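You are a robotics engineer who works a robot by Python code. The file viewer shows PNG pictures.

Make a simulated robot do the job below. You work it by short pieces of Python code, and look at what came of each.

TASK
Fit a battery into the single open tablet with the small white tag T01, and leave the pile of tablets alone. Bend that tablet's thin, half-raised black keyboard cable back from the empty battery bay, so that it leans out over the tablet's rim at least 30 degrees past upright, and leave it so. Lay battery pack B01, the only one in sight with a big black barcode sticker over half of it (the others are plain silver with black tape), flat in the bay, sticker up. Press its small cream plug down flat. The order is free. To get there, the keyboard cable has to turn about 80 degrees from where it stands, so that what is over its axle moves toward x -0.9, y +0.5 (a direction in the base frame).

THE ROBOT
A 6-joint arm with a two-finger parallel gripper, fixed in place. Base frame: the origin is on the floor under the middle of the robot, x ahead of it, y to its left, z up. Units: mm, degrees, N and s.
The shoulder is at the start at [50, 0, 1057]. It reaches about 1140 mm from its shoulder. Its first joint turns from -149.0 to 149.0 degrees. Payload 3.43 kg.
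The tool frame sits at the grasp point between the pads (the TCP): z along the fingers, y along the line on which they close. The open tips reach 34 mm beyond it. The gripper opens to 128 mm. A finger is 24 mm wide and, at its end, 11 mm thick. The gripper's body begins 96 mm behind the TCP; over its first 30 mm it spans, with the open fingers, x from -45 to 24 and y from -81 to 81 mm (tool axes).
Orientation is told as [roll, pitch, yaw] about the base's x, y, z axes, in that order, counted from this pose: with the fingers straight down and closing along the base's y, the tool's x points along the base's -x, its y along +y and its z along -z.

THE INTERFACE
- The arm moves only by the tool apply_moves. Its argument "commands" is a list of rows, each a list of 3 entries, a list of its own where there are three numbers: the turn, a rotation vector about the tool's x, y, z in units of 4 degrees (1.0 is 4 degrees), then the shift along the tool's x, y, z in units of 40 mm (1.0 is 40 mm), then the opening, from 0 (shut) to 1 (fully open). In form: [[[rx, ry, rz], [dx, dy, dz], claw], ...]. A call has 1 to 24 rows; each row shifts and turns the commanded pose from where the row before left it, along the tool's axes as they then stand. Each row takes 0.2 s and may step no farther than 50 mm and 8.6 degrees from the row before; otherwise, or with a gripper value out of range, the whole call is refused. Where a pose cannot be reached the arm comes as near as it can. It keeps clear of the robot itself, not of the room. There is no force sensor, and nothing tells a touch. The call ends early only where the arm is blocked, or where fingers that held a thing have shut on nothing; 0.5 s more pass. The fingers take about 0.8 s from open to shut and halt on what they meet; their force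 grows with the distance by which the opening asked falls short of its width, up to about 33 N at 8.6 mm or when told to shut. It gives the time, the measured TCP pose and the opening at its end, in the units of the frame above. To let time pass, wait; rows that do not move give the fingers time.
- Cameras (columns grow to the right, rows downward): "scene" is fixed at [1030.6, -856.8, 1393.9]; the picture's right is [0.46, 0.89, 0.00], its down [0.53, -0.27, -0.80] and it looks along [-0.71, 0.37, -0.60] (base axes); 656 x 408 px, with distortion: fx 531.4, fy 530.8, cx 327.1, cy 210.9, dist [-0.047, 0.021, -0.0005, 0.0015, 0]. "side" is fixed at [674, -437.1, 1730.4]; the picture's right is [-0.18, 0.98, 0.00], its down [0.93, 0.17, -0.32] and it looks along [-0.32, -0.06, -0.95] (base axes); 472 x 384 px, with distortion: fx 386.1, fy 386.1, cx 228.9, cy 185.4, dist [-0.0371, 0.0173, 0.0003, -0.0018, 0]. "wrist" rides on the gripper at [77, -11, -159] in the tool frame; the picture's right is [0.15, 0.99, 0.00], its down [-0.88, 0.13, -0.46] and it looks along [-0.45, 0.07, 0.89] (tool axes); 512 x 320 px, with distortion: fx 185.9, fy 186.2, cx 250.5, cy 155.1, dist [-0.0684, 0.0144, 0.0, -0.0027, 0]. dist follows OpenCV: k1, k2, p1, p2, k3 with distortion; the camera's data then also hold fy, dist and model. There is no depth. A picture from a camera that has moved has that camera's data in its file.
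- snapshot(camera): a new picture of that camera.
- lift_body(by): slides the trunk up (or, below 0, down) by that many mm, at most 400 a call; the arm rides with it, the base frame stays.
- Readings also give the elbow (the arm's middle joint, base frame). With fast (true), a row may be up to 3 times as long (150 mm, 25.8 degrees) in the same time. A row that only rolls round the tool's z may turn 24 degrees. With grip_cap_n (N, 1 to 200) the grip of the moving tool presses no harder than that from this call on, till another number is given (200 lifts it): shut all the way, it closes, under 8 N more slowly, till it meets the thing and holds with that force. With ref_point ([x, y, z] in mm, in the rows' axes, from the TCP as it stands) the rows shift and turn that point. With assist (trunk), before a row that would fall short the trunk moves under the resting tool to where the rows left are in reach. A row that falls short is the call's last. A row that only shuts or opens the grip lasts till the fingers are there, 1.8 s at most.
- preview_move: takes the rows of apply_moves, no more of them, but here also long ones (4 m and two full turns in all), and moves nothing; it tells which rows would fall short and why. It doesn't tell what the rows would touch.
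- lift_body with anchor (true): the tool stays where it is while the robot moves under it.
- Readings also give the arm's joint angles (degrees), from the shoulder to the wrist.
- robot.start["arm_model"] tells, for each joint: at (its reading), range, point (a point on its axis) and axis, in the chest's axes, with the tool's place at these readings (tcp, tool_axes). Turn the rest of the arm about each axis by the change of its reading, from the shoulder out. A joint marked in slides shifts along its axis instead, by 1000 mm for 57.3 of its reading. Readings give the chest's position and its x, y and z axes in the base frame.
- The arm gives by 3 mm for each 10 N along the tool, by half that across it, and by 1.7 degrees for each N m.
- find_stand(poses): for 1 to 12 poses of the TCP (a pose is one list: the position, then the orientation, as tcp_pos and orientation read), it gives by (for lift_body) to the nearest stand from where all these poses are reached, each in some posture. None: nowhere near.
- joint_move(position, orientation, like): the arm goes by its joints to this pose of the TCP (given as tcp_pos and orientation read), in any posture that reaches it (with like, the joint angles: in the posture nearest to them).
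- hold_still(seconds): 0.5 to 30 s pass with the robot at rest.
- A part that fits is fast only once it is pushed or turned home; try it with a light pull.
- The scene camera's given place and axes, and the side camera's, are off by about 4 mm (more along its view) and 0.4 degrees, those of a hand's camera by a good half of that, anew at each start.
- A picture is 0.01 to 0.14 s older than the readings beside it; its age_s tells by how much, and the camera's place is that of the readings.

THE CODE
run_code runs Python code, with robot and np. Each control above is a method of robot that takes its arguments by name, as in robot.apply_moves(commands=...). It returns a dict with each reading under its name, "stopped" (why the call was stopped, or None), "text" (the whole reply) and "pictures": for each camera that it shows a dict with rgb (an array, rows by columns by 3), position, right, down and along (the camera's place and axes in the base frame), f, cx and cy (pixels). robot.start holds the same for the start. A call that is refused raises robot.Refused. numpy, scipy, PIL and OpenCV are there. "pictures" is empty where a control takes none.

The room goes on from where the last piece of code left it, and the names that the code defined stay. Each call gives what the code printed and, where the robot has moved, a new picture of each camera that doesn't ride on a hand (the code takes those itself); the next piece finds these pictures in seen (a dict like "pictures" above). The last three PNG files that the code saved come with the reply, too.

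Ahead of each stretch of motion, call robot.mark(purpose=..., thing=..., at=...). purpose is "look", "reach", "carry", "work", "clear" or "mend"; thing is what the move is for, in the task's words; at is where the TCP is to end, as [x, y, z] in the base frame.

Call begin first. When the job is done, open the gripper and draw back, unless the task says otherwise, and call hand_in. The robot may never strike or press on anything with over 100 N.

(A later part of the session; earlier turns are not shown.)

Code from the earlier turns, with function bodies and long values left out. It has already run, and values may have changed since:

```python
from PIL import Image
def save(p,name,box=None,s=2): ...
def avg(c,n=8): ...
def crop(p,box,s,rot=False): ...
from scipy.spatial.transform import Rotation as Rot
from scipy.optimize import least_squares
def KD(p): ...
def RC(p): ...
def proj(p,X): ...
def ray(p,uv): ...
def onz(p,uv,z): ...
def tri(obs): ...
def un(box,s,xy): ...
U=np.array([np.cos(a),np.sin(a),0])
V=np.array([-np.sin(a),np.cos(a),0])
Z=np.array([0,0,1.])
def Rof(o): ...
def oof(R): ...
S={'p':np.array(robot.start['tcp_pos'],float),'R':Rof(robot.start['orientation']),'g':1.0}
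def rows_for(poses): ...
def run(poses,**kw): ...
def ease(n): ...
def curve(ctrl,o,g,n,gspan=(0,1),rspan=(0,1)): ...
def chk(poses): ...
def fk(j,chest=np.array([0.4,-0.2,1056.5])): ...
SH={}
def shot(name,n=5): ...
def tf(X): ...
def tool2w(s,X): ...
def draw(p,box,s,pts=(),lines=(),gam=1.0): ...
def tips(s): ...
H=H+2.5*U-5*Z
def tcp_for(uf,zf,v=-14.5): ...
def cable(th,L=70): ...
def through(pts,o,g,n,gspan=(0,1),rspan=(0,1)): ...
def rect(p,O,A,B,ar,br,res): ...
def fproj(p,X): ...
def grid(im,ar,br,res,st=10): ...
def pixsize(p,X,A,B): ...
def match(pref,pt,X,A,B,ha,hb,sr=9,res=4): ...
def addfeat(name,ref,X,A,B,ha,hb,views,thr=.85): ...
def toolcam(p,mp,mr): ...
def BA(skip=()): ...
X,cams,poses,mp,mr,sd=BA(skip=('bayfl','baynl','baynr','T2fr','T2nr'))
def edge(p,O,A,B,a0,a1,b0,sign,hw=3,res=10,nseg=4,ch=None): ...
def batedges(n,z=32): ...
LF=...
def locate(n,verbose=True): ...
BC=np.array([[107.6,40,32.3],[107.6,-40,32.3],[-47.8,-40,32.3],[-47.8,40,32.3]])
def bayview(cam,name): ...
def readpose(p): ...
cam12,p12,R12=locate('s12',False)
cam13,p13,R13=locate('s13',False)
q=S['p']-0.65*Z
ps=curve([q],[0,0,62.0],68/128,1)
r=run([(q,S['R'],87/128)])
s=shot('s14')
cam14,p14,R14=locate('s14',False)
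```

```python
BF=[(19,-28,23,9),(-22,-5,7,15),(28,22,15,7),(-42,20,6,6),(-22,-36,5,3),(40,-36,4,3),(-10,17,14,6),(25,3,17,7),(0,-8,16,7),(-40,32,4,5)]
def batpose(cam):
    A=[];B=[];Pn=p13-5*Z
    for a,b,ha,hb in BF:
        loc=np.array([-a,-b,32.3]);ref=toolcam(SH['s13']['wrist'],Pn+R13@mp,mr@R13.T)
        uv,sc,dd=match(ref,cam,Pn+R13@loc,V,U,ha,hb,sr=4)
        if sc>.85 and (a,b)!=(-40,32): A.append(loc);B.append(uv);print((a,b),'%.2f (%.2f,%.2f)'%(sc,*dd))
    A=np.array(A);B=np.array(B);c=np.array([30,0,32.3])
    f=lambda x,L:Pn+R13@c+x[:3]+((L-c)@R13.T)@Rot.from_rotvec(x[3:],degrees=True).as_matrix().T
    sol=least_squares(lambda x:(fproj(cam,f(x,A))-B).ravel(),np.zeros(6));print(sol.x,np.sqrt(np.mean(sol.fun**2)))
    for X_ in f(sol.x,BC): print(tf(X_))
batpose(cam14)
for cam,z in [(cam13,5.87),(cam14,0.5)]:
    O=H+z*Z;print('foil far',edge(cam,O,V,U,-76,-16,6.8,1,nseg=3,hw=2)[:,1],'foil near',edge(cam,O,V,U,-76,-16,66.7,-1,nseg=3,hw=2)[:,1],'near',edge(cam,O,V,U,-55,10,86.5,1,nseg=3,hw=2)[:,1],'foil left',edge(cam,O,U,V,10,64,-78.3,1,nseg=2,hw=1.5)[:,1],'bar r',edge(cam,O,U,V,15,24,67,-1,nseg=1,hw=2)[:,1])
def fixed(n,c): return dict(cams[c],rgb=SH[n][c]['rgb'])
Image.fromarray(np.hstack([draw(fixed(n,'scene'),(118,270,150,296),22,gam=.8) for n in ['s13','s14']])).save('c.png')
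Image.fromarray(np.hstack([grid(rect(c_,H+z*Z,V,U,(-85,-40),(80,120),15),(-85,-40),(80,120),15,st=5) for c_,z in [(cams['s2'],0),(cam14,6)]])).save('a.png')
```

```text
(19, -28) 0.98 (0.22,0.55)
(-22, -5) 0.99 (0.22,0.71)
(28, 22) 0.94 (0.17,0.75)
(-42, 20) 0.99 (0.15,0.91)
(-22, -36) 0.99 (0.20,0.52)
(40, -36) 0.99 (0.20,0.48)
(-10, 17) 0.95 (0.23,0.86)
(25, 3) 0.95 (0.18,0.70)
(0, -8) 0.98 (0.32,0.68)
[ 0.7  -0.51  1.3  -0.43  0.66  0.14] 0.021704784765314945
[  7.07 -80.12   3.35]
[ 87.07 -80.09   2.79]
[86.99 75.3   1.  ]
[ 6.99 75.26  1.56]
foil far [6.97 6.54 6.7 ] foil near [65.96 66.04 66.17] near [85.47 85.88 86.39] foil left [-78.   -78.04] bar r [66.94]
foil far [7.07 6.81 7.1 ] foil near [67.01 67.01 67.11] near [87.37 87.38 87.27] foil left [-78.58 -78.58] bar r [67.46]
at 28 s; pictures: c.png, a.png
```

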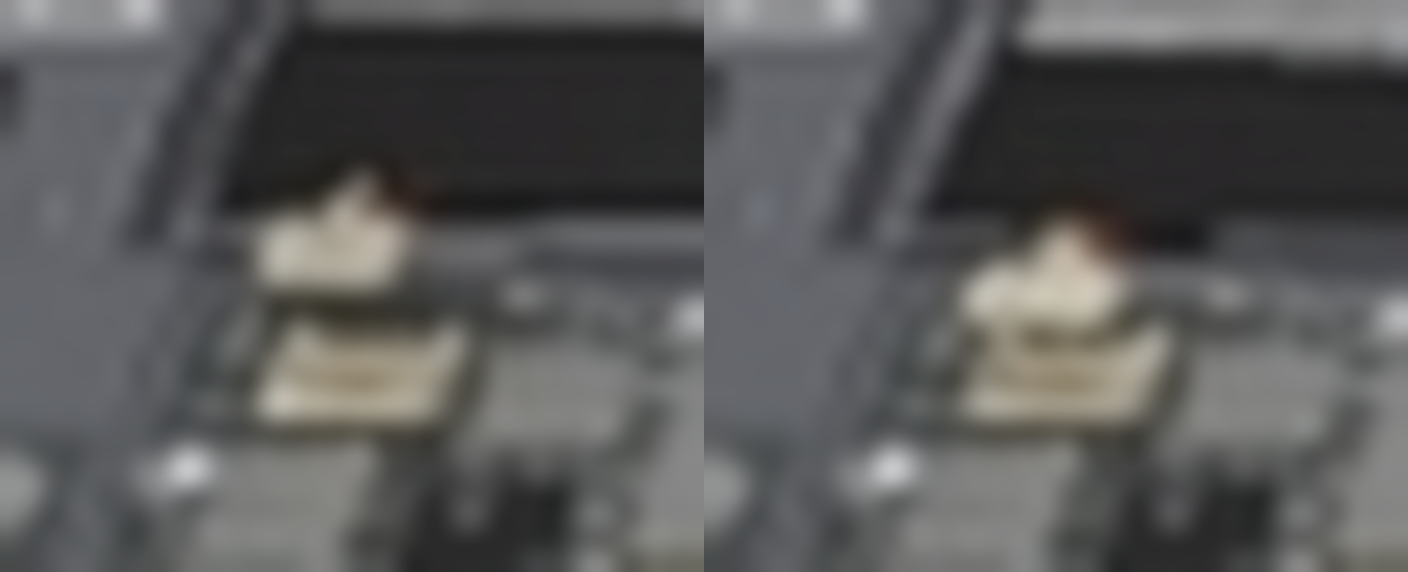

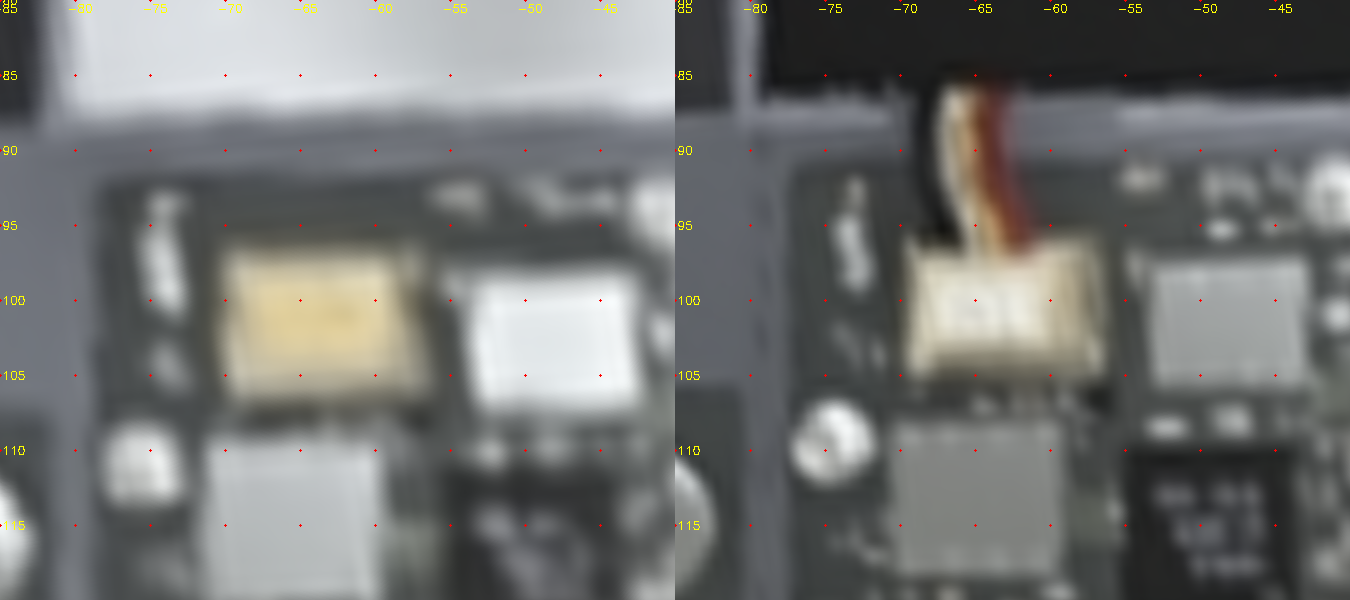

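```python
RP=Rot.from_rotvec(-np.radians(8)*V).as_matrix()@Rof([0,0,62.05]);EDGE=np.array([0,10.7,34])
OFF=np.array([1.0,0.2,0.4])
def press_tcp(u,v,z): return H+u*U+v*V+z*Z-RP@EDGE-OFF
q=press_tcp(100.8,-65.3,17)
robot.mark(purpose='reach',thing='cream plug of battery pack B01',at=[float(x) for x in q])
ps=curve([S['p']+38*Z+8*U,q+25*Z,q],oof(RP),0,12,gspan=(.12,.85));chk(ps)
print(np.array([np.r_[tf(p[0])-[0,0,34],p[2]*128] for p in ps]).T)
r=run(ps)
s=shot('s15');print(readpose(s['wrist']),r['joint angles'])
LF0=list(LF)
LF=[f for f in LF0 if f[1]<-50 and not(f[1]==-87)]+[('s2',-103.7,58.8,1,14,8),('s2',-102.6,45.3,1.2,6,6),('s2',-102.6,73.4,.8,6,6),('s2',-114.9,2,1,4,4),('s2',-100.5,136.8,.9,12,7),('s2',-111.5,90.6,1.6,7,12)]
cam15,p15,R15=locate('s15',True)
print('edge',tf(p15+R15@EDGE))
Image.fromarray(draw(cam15,(190,85,330,185),10,lines=[[p15+R15@np.array([x,10.7,34])-Z*dz for x in(-12,12)] for dz in(0,10)])).save('a.png')
Image.fromarray(draw(s['scene'],(80,200,260,325),8,gam=.7)).save('c.png')
Image.fromarray(draw(s['side'],(70,110,190,215),10,gam=.7)).save('b.png')
```

```text
12 max step 18.006048534141605 1.1123221964259367
every row is in reach
[[ 46.01  47.87  51.74  58.14  66.59  76.09  85.49  93.7   99.94 103.81 105.51 105.87]
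 [ 25.82  24.4   20.1   11.5   -1.06 -16.03 -31.37 -45.11 -55.7  -62.36 -65.3  -65.94]
 [  6.91  11.89  18.55  25.35  30.7   33.82  34.55  33.07  29.83  25.52  21.24  17.76]
 [ 87.    87.    84.78  73.07  58.28  41.71  25.14  10.35   0.     0.     0.     0.  ]]
cmd [ 329.43 -854.5   817.76] [-8.    0.01 62.05] | got [331.0, -852.4, 818.5] [-8.1, 0.1, 61.9] 4.8 t 30.9 stopped None
(array([ 332.75, -855.07,  818.29]), array([-8.06,  0.07, 62.05])) [73.3, 90.4, 0.0, 20.3, 5.7, -84.7, -135.6]
s3 -93.4 9.4 0.96 (-1.82,0.02)
s4 -93.4 9.4 0.97 (-1.74,-0.03)
s3 -54 -1.5 0.86 (-1.26,-0.84)
s2 -54 -1.5 0.95 (-1.17,-0.52)
s3 -77 110.5 0.86 (-1.50,0.71)
s2 -77 110.5 0.88 (-1.45,0.43)
s2 -74 143.2 0.92 (-1.44,-0.18)
s2 -51.6 143 0.81 (-1.58,-0.36)
s2 -103.7 58.8 0.94 (-1.45,-0.15)
s2 -102.6 45.3 0.97 (-1.36,-0.37)
s2 -102.6 73.4 0.97 (-1.20,-0.32)
s2 -114.9 2 0.98 (-1.39,-0.28)
s2 -100.5 136.8 0.93 (-1.40,-0.27)
s2 -111.5 90.6 0.98 (-1.56,-0.06)
s15 14 rms px 0.2229234018368252 tcp (u,v,z) [106.73 -63.9   51.87] ori [-8.03  0.02 62.04] real-cmd [1.71 1.39 0.12]
edge [100.89 -63.91  16.71]
at 31 s; pictures: scene, side, a.png, c.png, b.png
```

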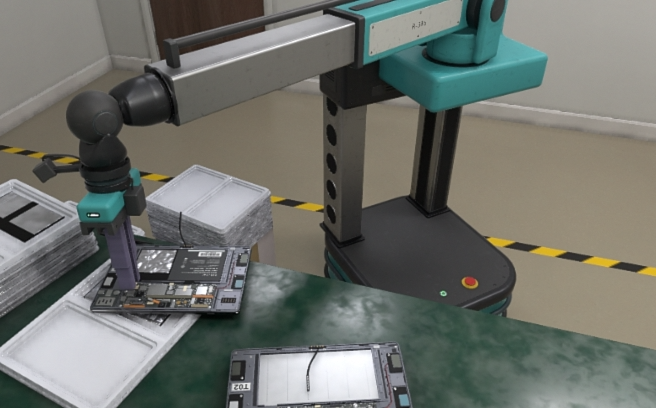

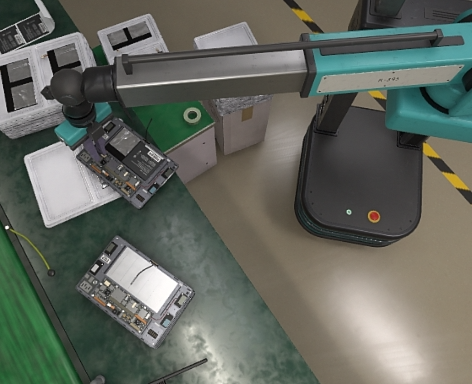

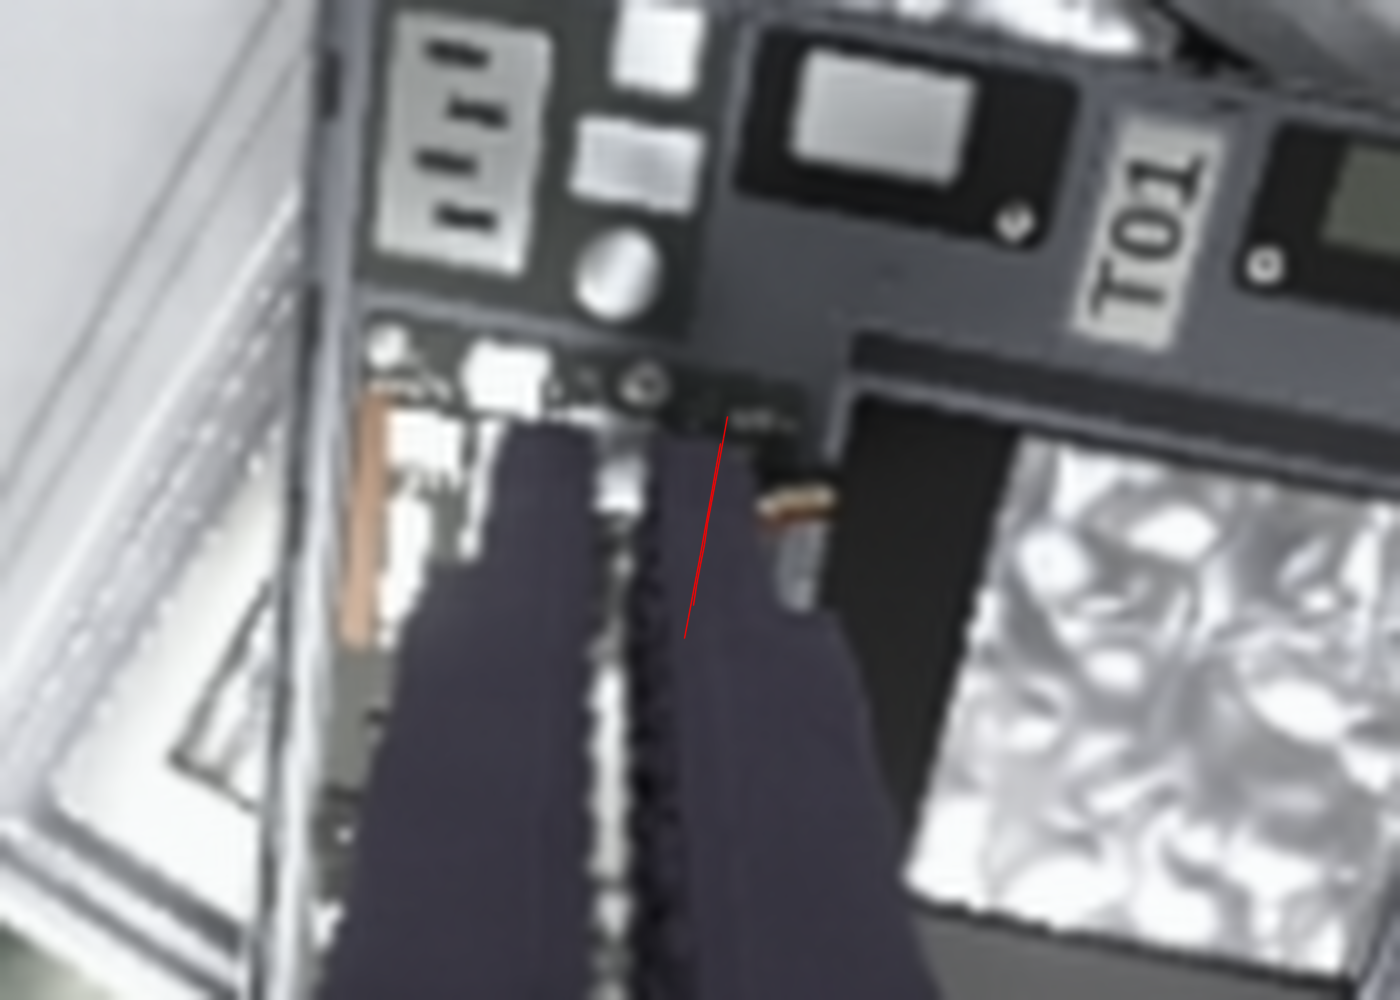

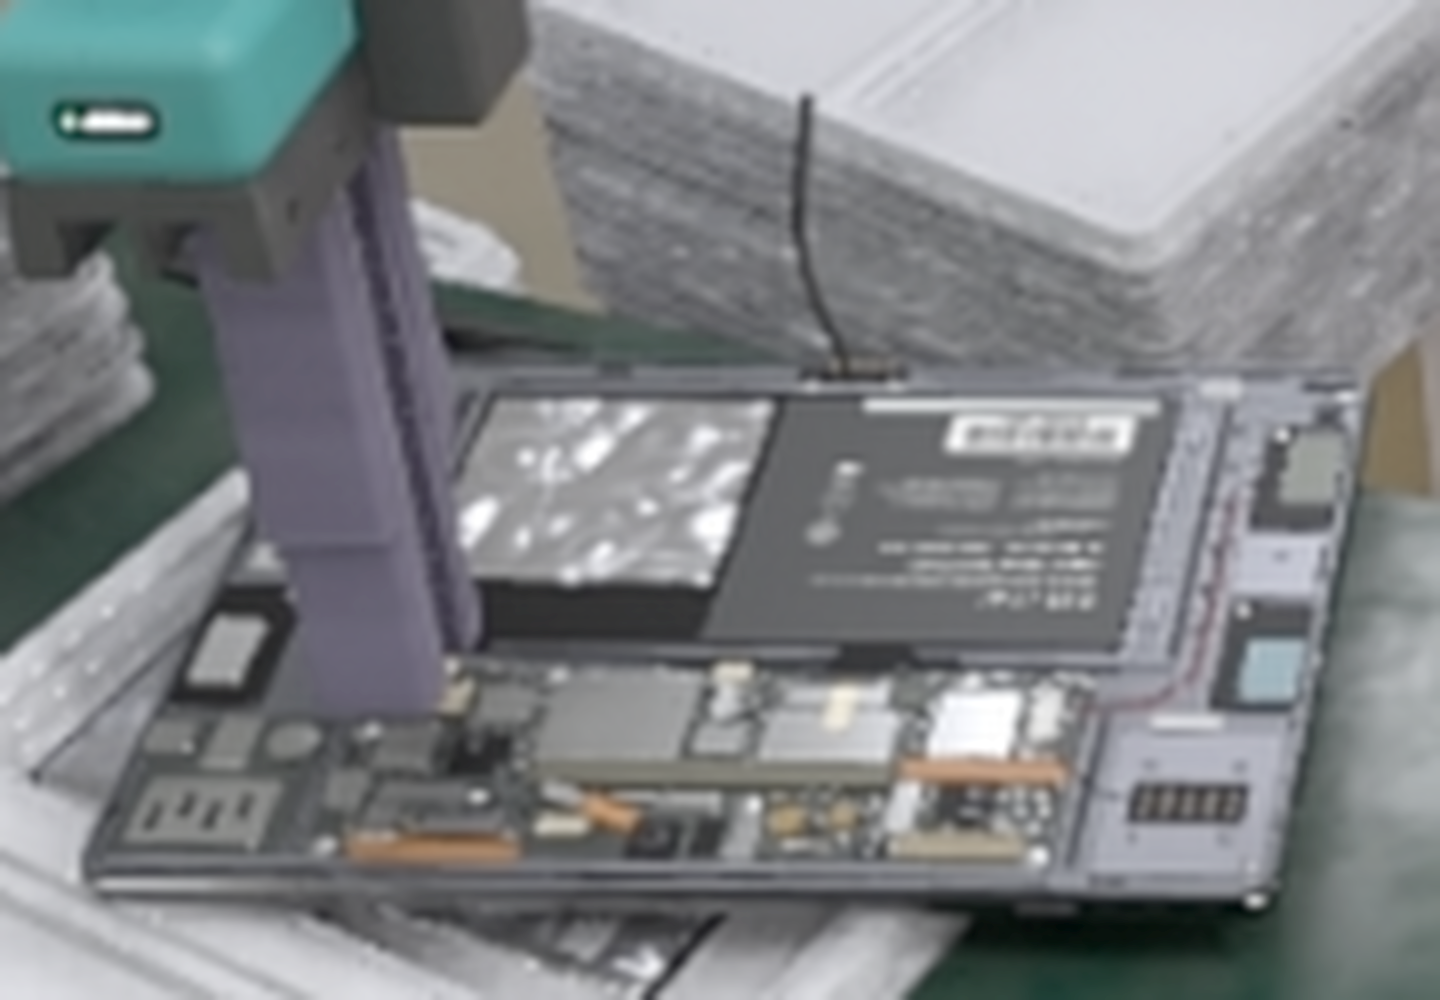

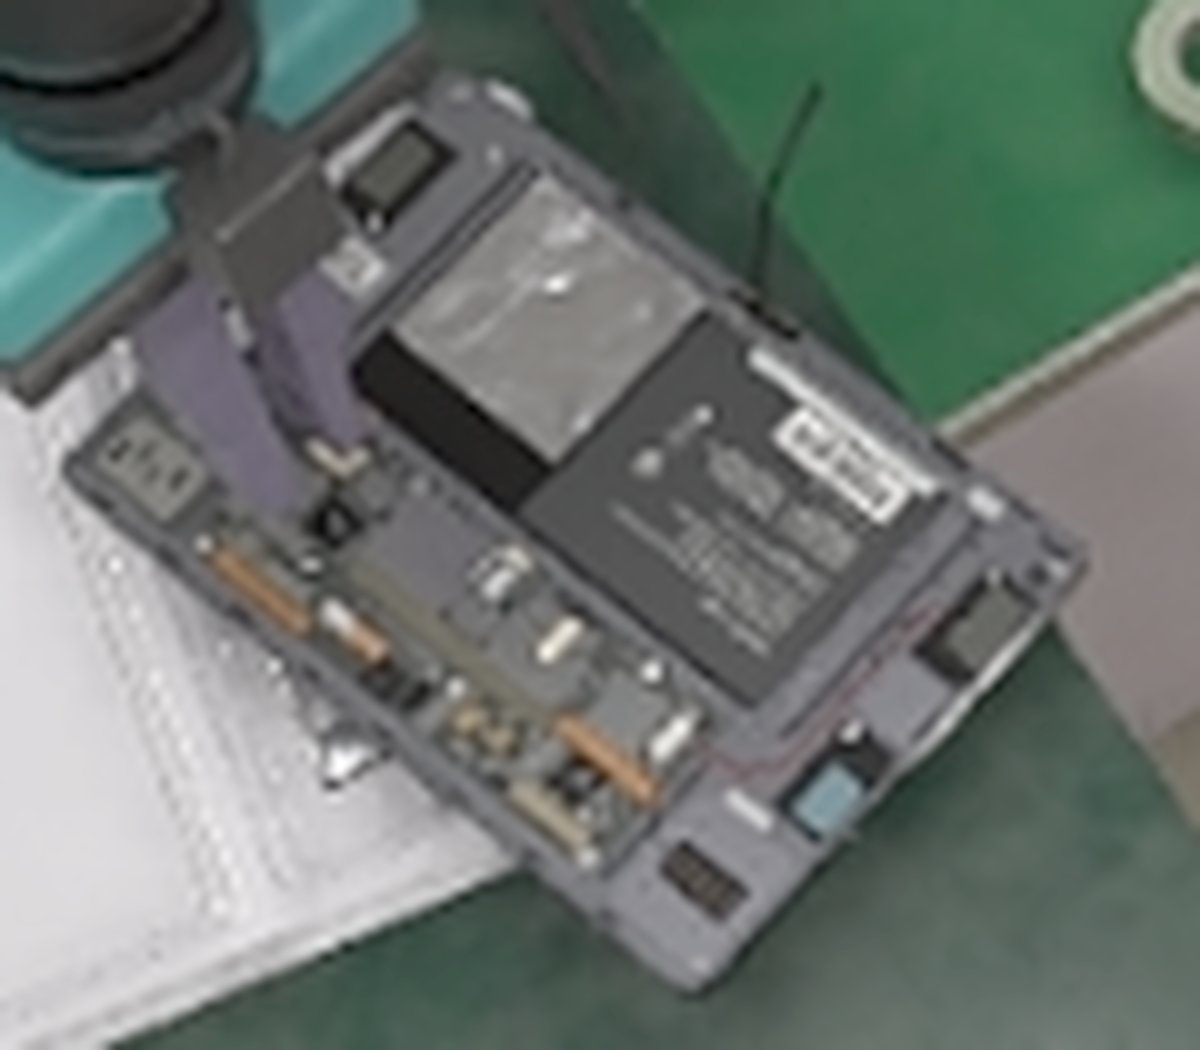

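```python
q=press_tcp(101.3,-66,-2.5)
robot.mark(purpose='work',thing='cream plug of battery pack B01',at=[float(x) for x in q])
ps=curve([q+12*Z,q],oof(RP),0,8);ps+=[ps[-1]]*2
r=run(ps,grip_cap_n=200)
s=shot('s16');print(readpose(s['wrist']),r['joint angles'])
cam16,p16,R16=locate('s16',False)
print('edge',tf(p16+R16@EDGE))
Image.fromarray(draw(cam16,(190,85,330,185),10,gam=.7)).save('a.png')
Image.fromarray(draw(s['scene'],(80,200,260,325),8,gam=.7)).save('c.png')
Image.fromarray(draw(s['side'],(70,110,190,215),10,gam=.7)).save('b.png')
```

```text
cmd [ 329.55 -855.35  798.26] [-8.    0.01 62.05] | got [330.4, -853.5, 805.3] [-8.2, 0.0, 61.9] 0.1 t 33.1 stopped None
(array([ 332.41, -854.4 ,  804.4 ]), array([-8.25,  0.02, 62.02])) [73.4, 89.4, 0.0, 20.3, 5.8, -83.7, -135.7]
s16 11 rms px 0.168554675865216 tcp (u,v,z) [106.76 -64.76  37.09] ori [-8.02  0.03 61.99] real-cmd [1.22 1.47 4.83]
edge [100.91 -64.78   1.93]
at 33 s; pictures: scene, side, a.png, c.png, b.png
```

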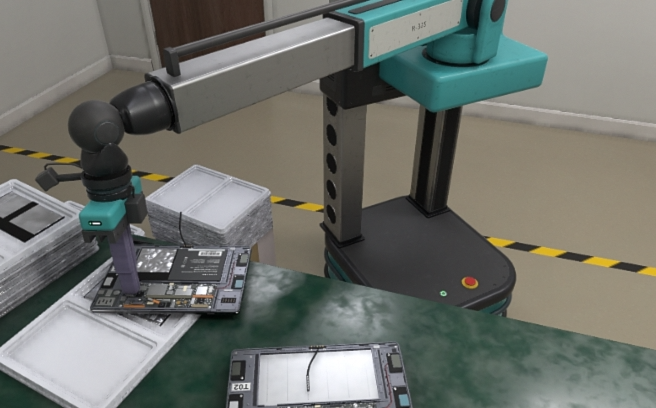

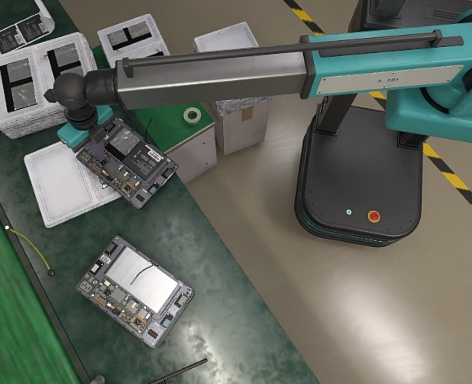

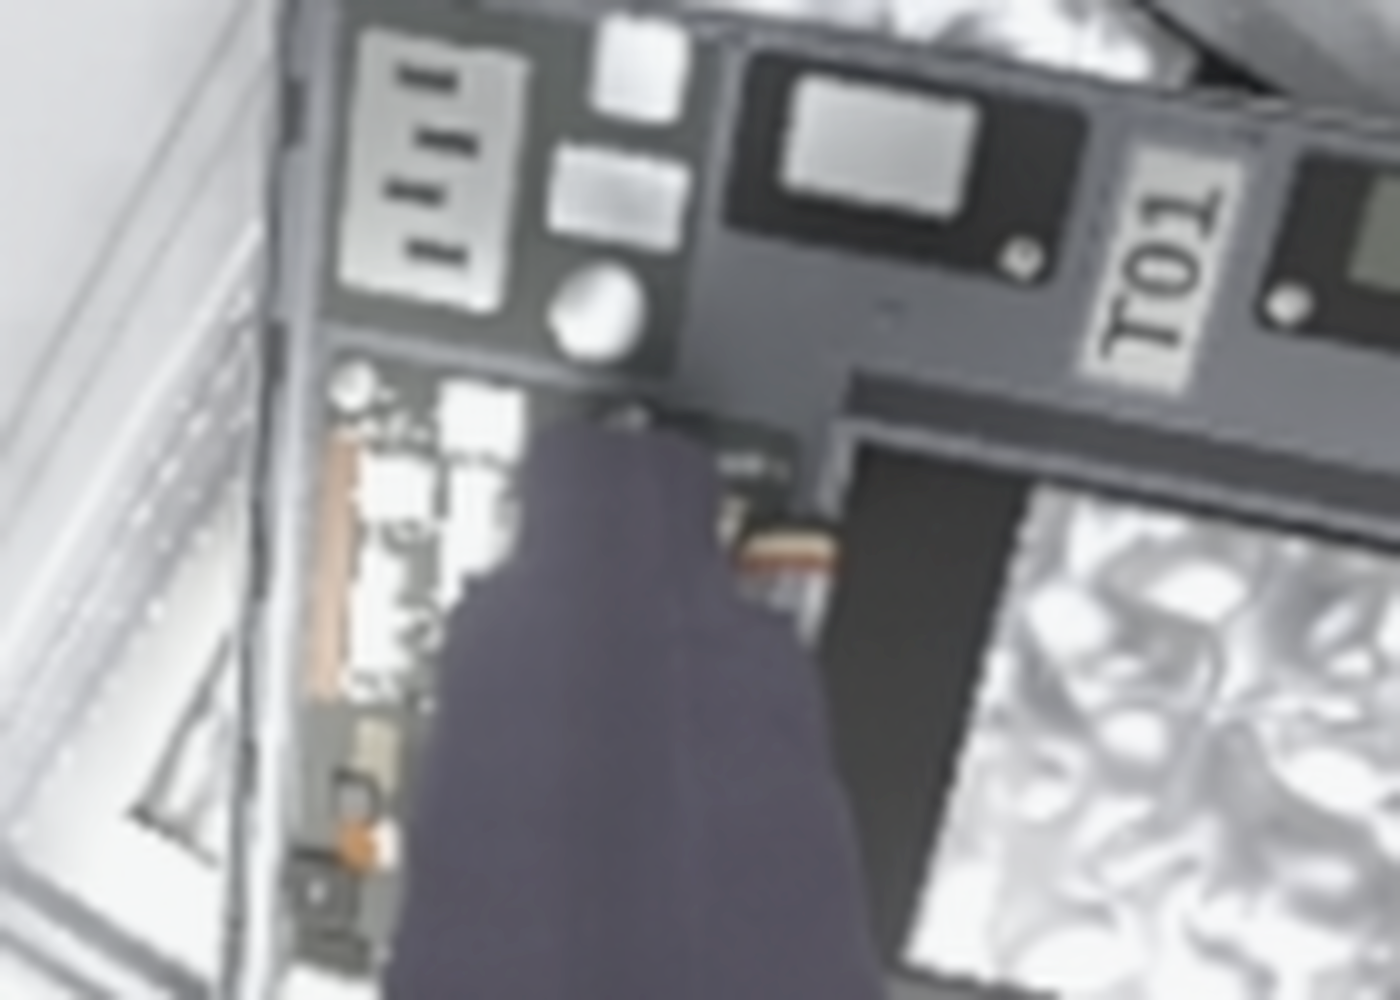

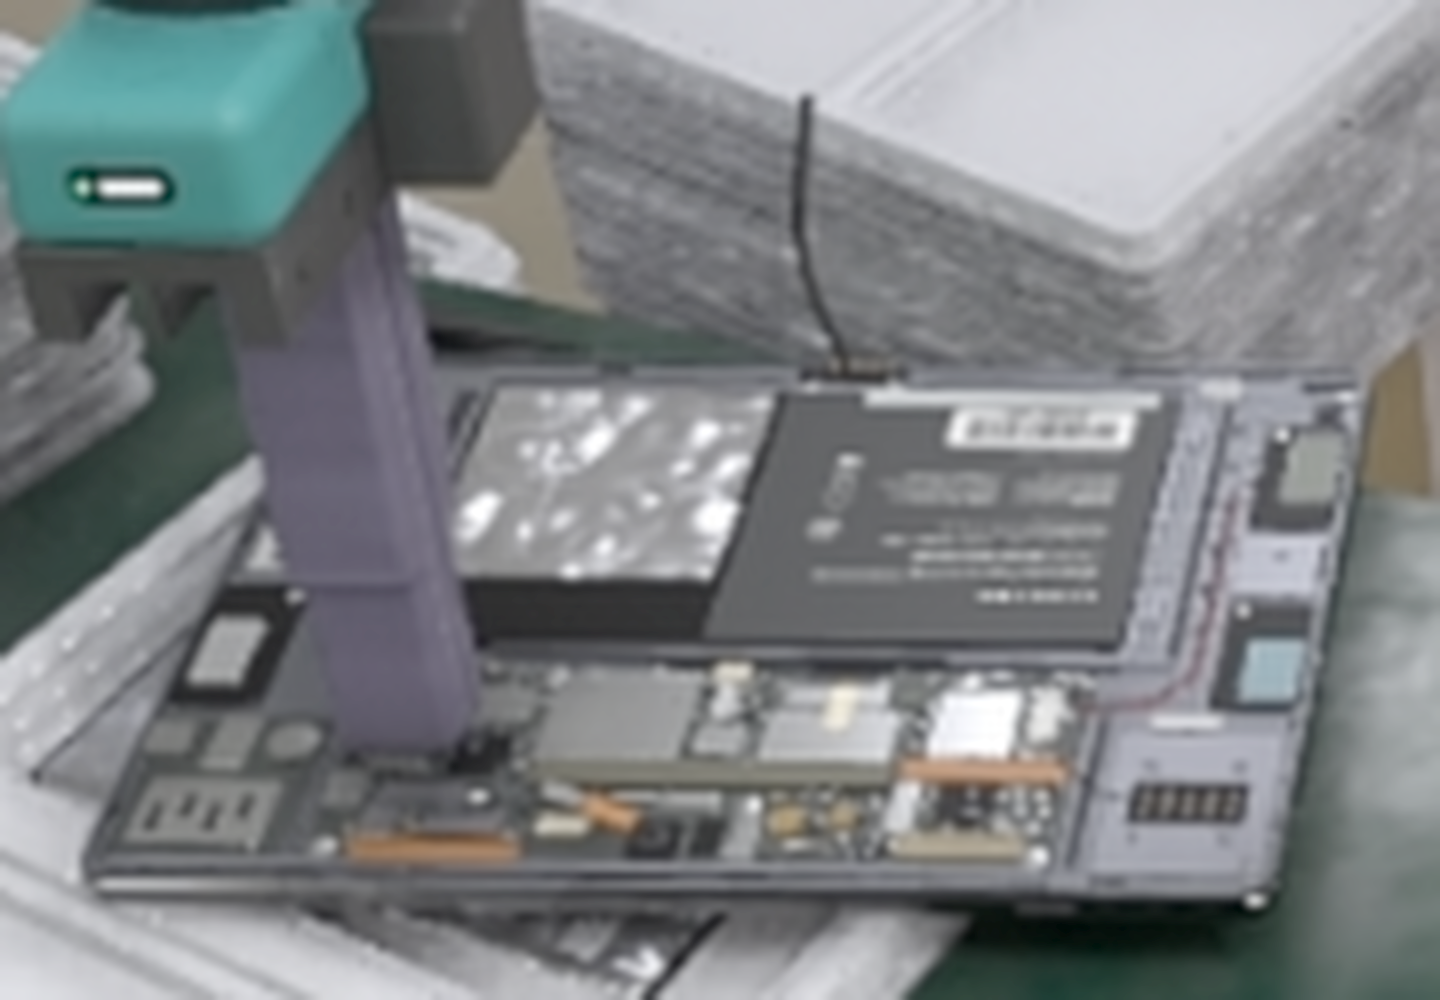

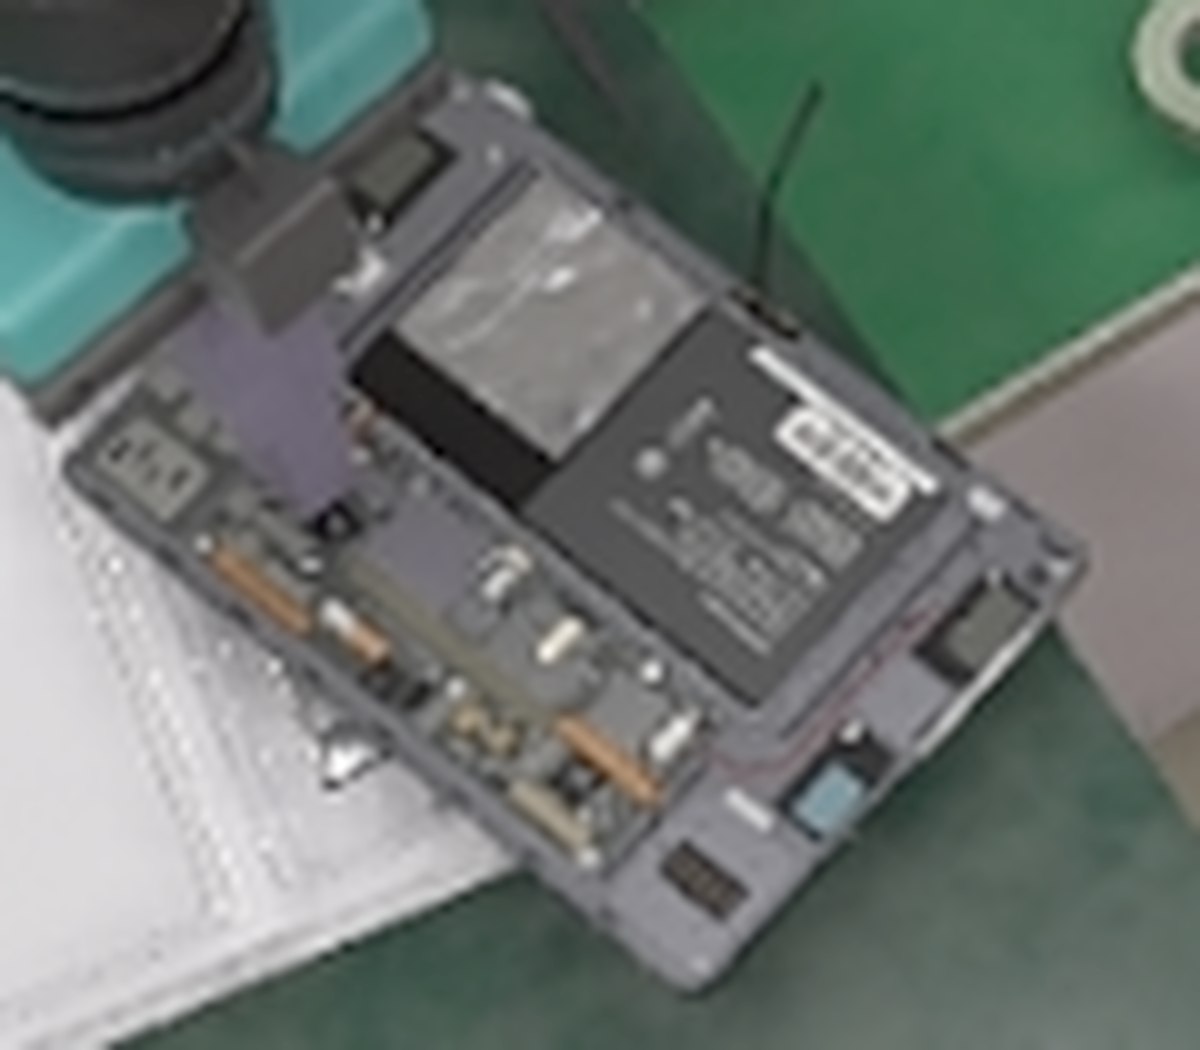

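```python
for cam in [cam14,cam15,cam16]:
    O=H+1.85*Z;print('foil far',edge(cam,O,V,U,-76,-16,6.3,1,nseg=3,hw=3)[:,1],'foil near',edge(cam,O,V,U,-76,-16,66.2,-1,nseg=3,hw=3)[:,1],'foil left',edge(cam,O,U,V,10,64,-78.3,1,nseg=2,hw=1.5)[:,1],'foil right',edge(cam,O,U,V,10,64,-14.8,-1,nseg=2,hw=2)[:,1])
q=S['p']+32*Z+32*V-14*U
robot.mark(purpose='clear',thing='cream plug of battery pack B01',at=[float(x) for x in q])
ps=curve([S['p']+22*Z,S['p']+26*Z+5*V,q],[-4,0,62],0,7)
r=run(ps)
s=shot('s17');print(readpose(s['wrist']),r['joint angles'])
cam17,p17,R17=locate('s17',False)
cam=cam17;print('foil far',edge(cam,O,V,U,-76,-16,6.3,1,nseg=3,hw=3)[:,1],'foil near',edge(cam,O,V,U,-76,-16,66.2,-1,nseg=3,hw=3)[:,1],'foil left',edge(cam,O,U,V,10,64,-78.3,1,nseg=2,hw=1.5)[:,1],'foil right',edge(cam,O,U,V,10,64,-14.8,-1,nseg=2,hw=2)[:,1])
Image.fromarray(np.hstack([draw(fixed(n,'scene'),(118,270,150,296),22,gam=.8) for n in ['s14','s17']])).save('b.png')
Image.fromarray(np.hstack([grid(rect(c_,H+z*Z,V,U,(-85,-40),(80,120),15),(-85,-40),(80,120),15,st=5) for c_,z in [(cam14,1),(cam17,1)]])).save('a.png')
Image.fromarray(draw(s['scene'],(80,200,260,325),8,gam=.7)).save('c.png')
```

```text
foil far [7.4  7.17 7.46] foil near [66.95 66.96 67.05] foil left [-78.38 -78.38] foil right [-14.95 -14.87]
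foil far [7.76 7.34 6.96] foil near [67.13 67.12 67.03] foil left [-78.72 -78.49] foil right [-15.46 -15.2 ]
foil far [6.8  6.86 7.3 ] foil near [66.37 66.34 66.41] foil left [-78.3  -78.32] foil right [-14.5  -14.83]
cmd [ 332.21 -820.52  830.26] [-4.  0. 62.] | got [332.8, -819.2, 831.5] [-4.3, 0.2, 61.9] 0.1 t 34.8 stopped None
(array([ 332.95, -818.51,  832.06]), array([-4.36,  0.18, 62.02])) [71.7, 91.4, 0.0, 19.1, 2.8, -88.1, -133.7]
s17 14 rms px 0.1568381867789283 tcp (u,v,z) [ 93.05 -32.77  64.83] ori [-4.04  0.01 61.97] real-cmd [1.48 1.33 0.57]
foil far [7.09 6.89 6.95] foil near [66.24 66.29 66.45] foil left [-78.25 -78.07] foil right [-14.99 -14.81]
at 35 s; pictures: scene, side, b.png, a.png, c.png
```

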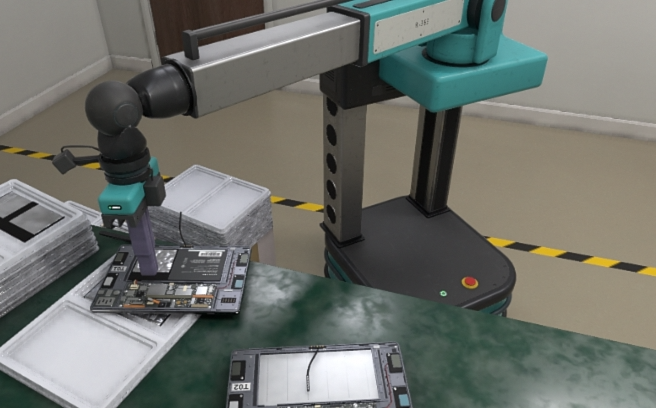

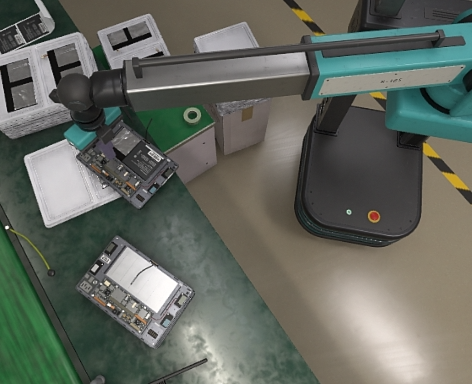

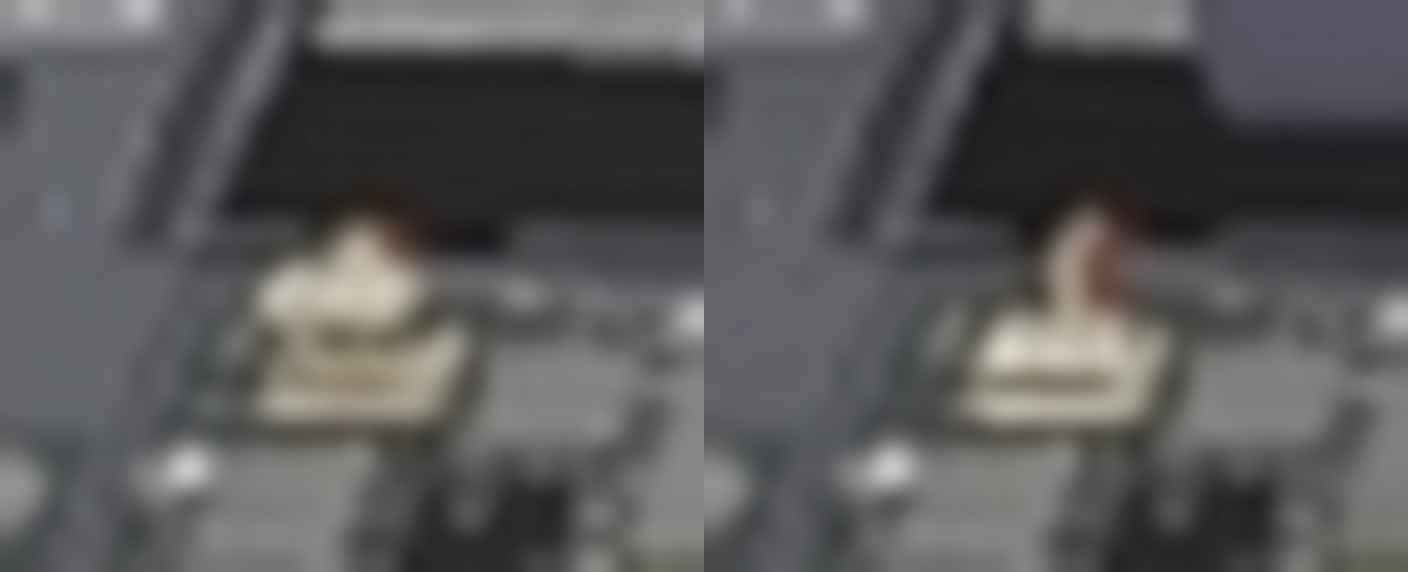

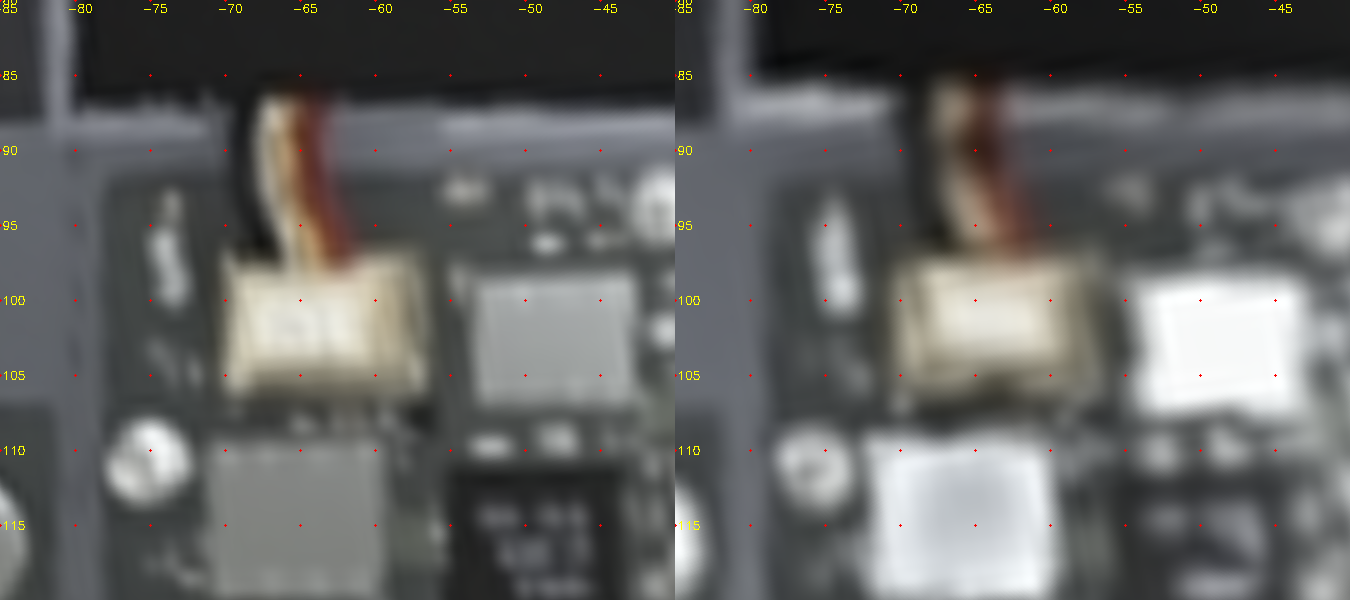

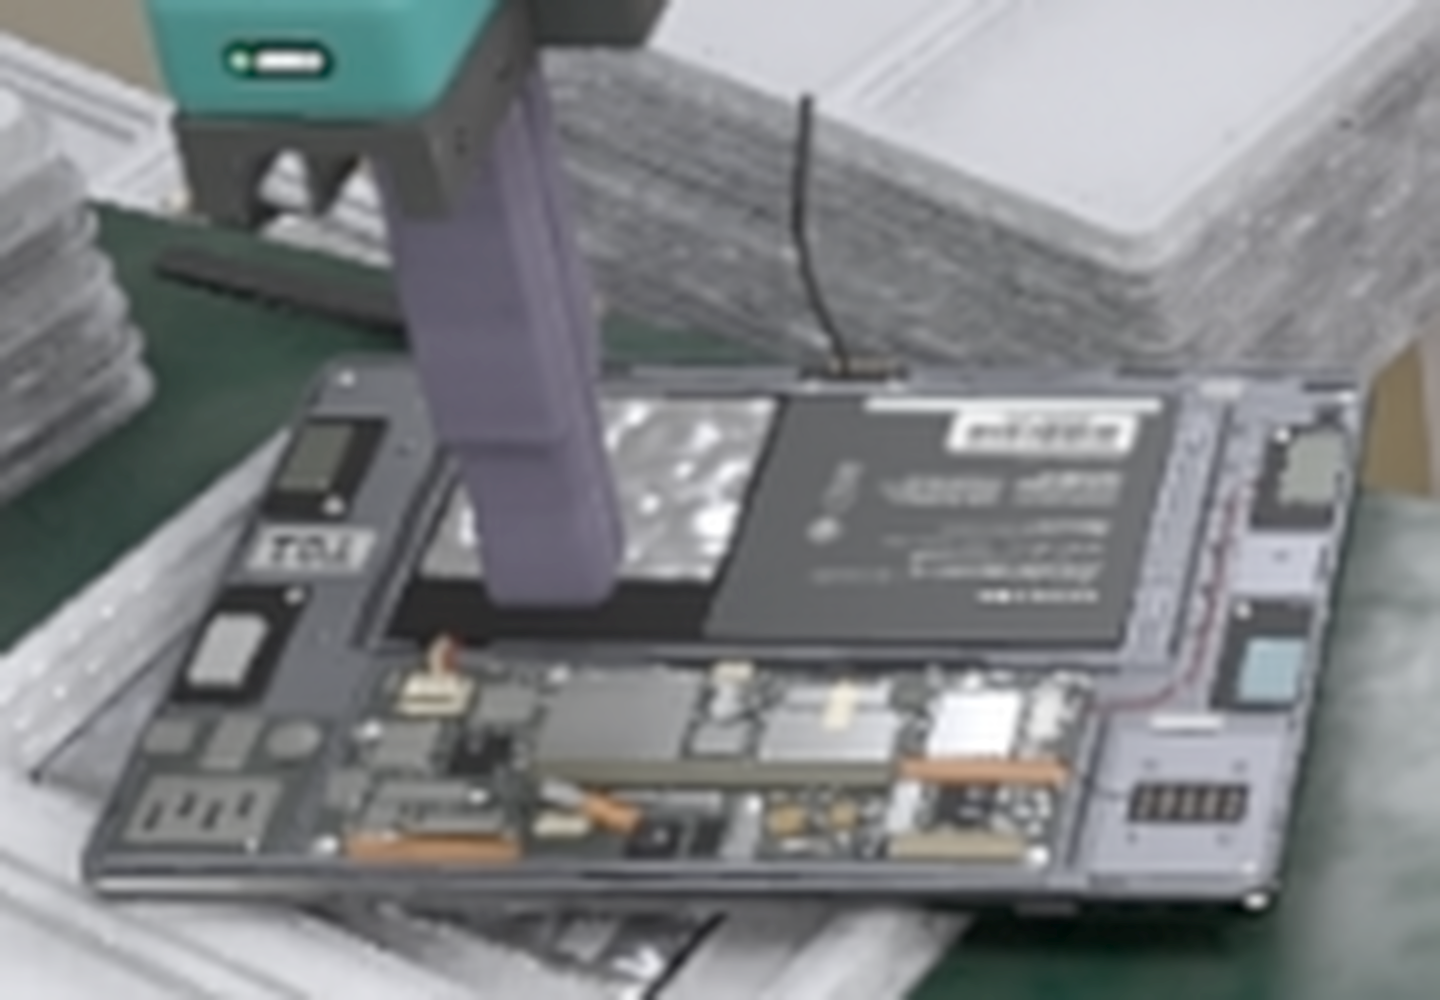

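```python
bx=(118,270,150,296)
X_,e=tri([(fixed('s17','scene'),un(bx,22,(353,342))),(cam17,fproj(cam17,H+Z-63.9*V+101*U)[0])]);print('plug now',tf(X_),e)
X_,e=tri([(fixed('s14','scene'),un(bx,22,(343,285))),(cam14,fproj(cam14,H+Z-64.7*V+101.3*U)[0])]);print('plug before',tf(X_),e)
# battery features: wrist s17 against the scene camera
for n,(v,u,ha,hb) in {'bar':(47,18,23,9),'strip l':(6,9,6,4),'strip r':(70,9,5,4),'logo':(6,41,7,15),'foil nl':(-78,66.3,3.5,5),'foil fr':(-15,9,6,5),'tag':(-103.7,58.8,14,8),'scr2':(-93.4,9.4,5,5),'s7':(-102.6,73.4,6,6),'hinge':(1,-1,14,4)}.items():
    Xf=H+v*V+u*U+1.5*Z
    for nm,cw,sc_ in [('s17',cam17,fixed('s17','scene')),('s14/15',cam14,fixed('s15' if n!='foil nl' else 's14','scene'))]:
        uv,sc,dd=match(cw,sc_,Xf,V,U,ha,hb,sr=5)
        if sc>.8: X_,e=tri([(cw,fproj(cw,Xf)[0]),(sc_,uv)]);print(n,nm,'%.2f'%sc,tf(X_),e)
X_,e=tri([(fixed('s17','scene'),un((80,200,260,325),8,(806,96))),(fixed('s16','side'),un((70,110,190,215),10,(817,87))),(cams['s4'],un((140,0,340,200),6,(998,739)))]);t=tf(X_);print('cable tip',t,e,'angle',np.degrees(np.arctan2(t[2]-2,t[0]-2)))
bayview(cam17,'a.png')
Image.fromarray(np.vstack([draw(SH[n]['scene'],(120,240,245,292),9,gam=.7) for n in ['s15','s16','s17']])).save('c.png')
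```

```text
plug now [100.88 -64.16   2.71] [0.1, 0.1]
plug before [ 99.84 -64.12   7.68] [0.1, 0.1]
bar s17 0.96 [18.13 46.89  1.42] [0.2, 0.2]
bar s14/15 0.89 [18.1  46.86  1.55] [0.1, 0.1]
strip l s17 1.00 [9.2  5.82 1.38] [0.3, 0.3]
strip l s14/15 0.99 [9.   6.   1.38] [0.0, 0.0]
strip r s17 0.93 [ 8.99 70.17  1.09] [0.2, 0.2]
strip r s14/15 0.96 [ 8.92 70.12  1.42] [0.1, 0.1]
logo s17 0.93 [40.89  6.19  1.23] [0.1, 0.1]
logo s14/15 0.93 [41.    5.98  1.6 ] [0.0, 0.0]
foil nl s17 0.99 [ 66.27 -77.97   0.91] [0.1, 0.1]
foil nl s14/15 0.97 [ 66.4  -78.31   0.44] [0.2, 0.2]
foil fr s17 0.97 [  8.95 -14.92   0.9 ] [0.2, 0.2]
foil fr s14/15 0.91 [  8.95 -15.11   0.48] [0.3, 0.3]
tag s17 0.93 [  58.69 -103.61    1.17] [0.1, 0.1]
s7 s17 0.95 [  73.38 -102.62    1.04] [0.0, 0.0]
hinge s17 0.87 [-1.15  1.19  1.01] [0.1, 0.1]
hinge s14/15 0.82 [-0.63  0.56  1.55] [0.5, 0.5]
cable tip [-50.94 -15.23  42.  ] [0.3, 0.4, 0.7] angle 142.92990891800173
at 35 s; pictures: a.png, c.png
```

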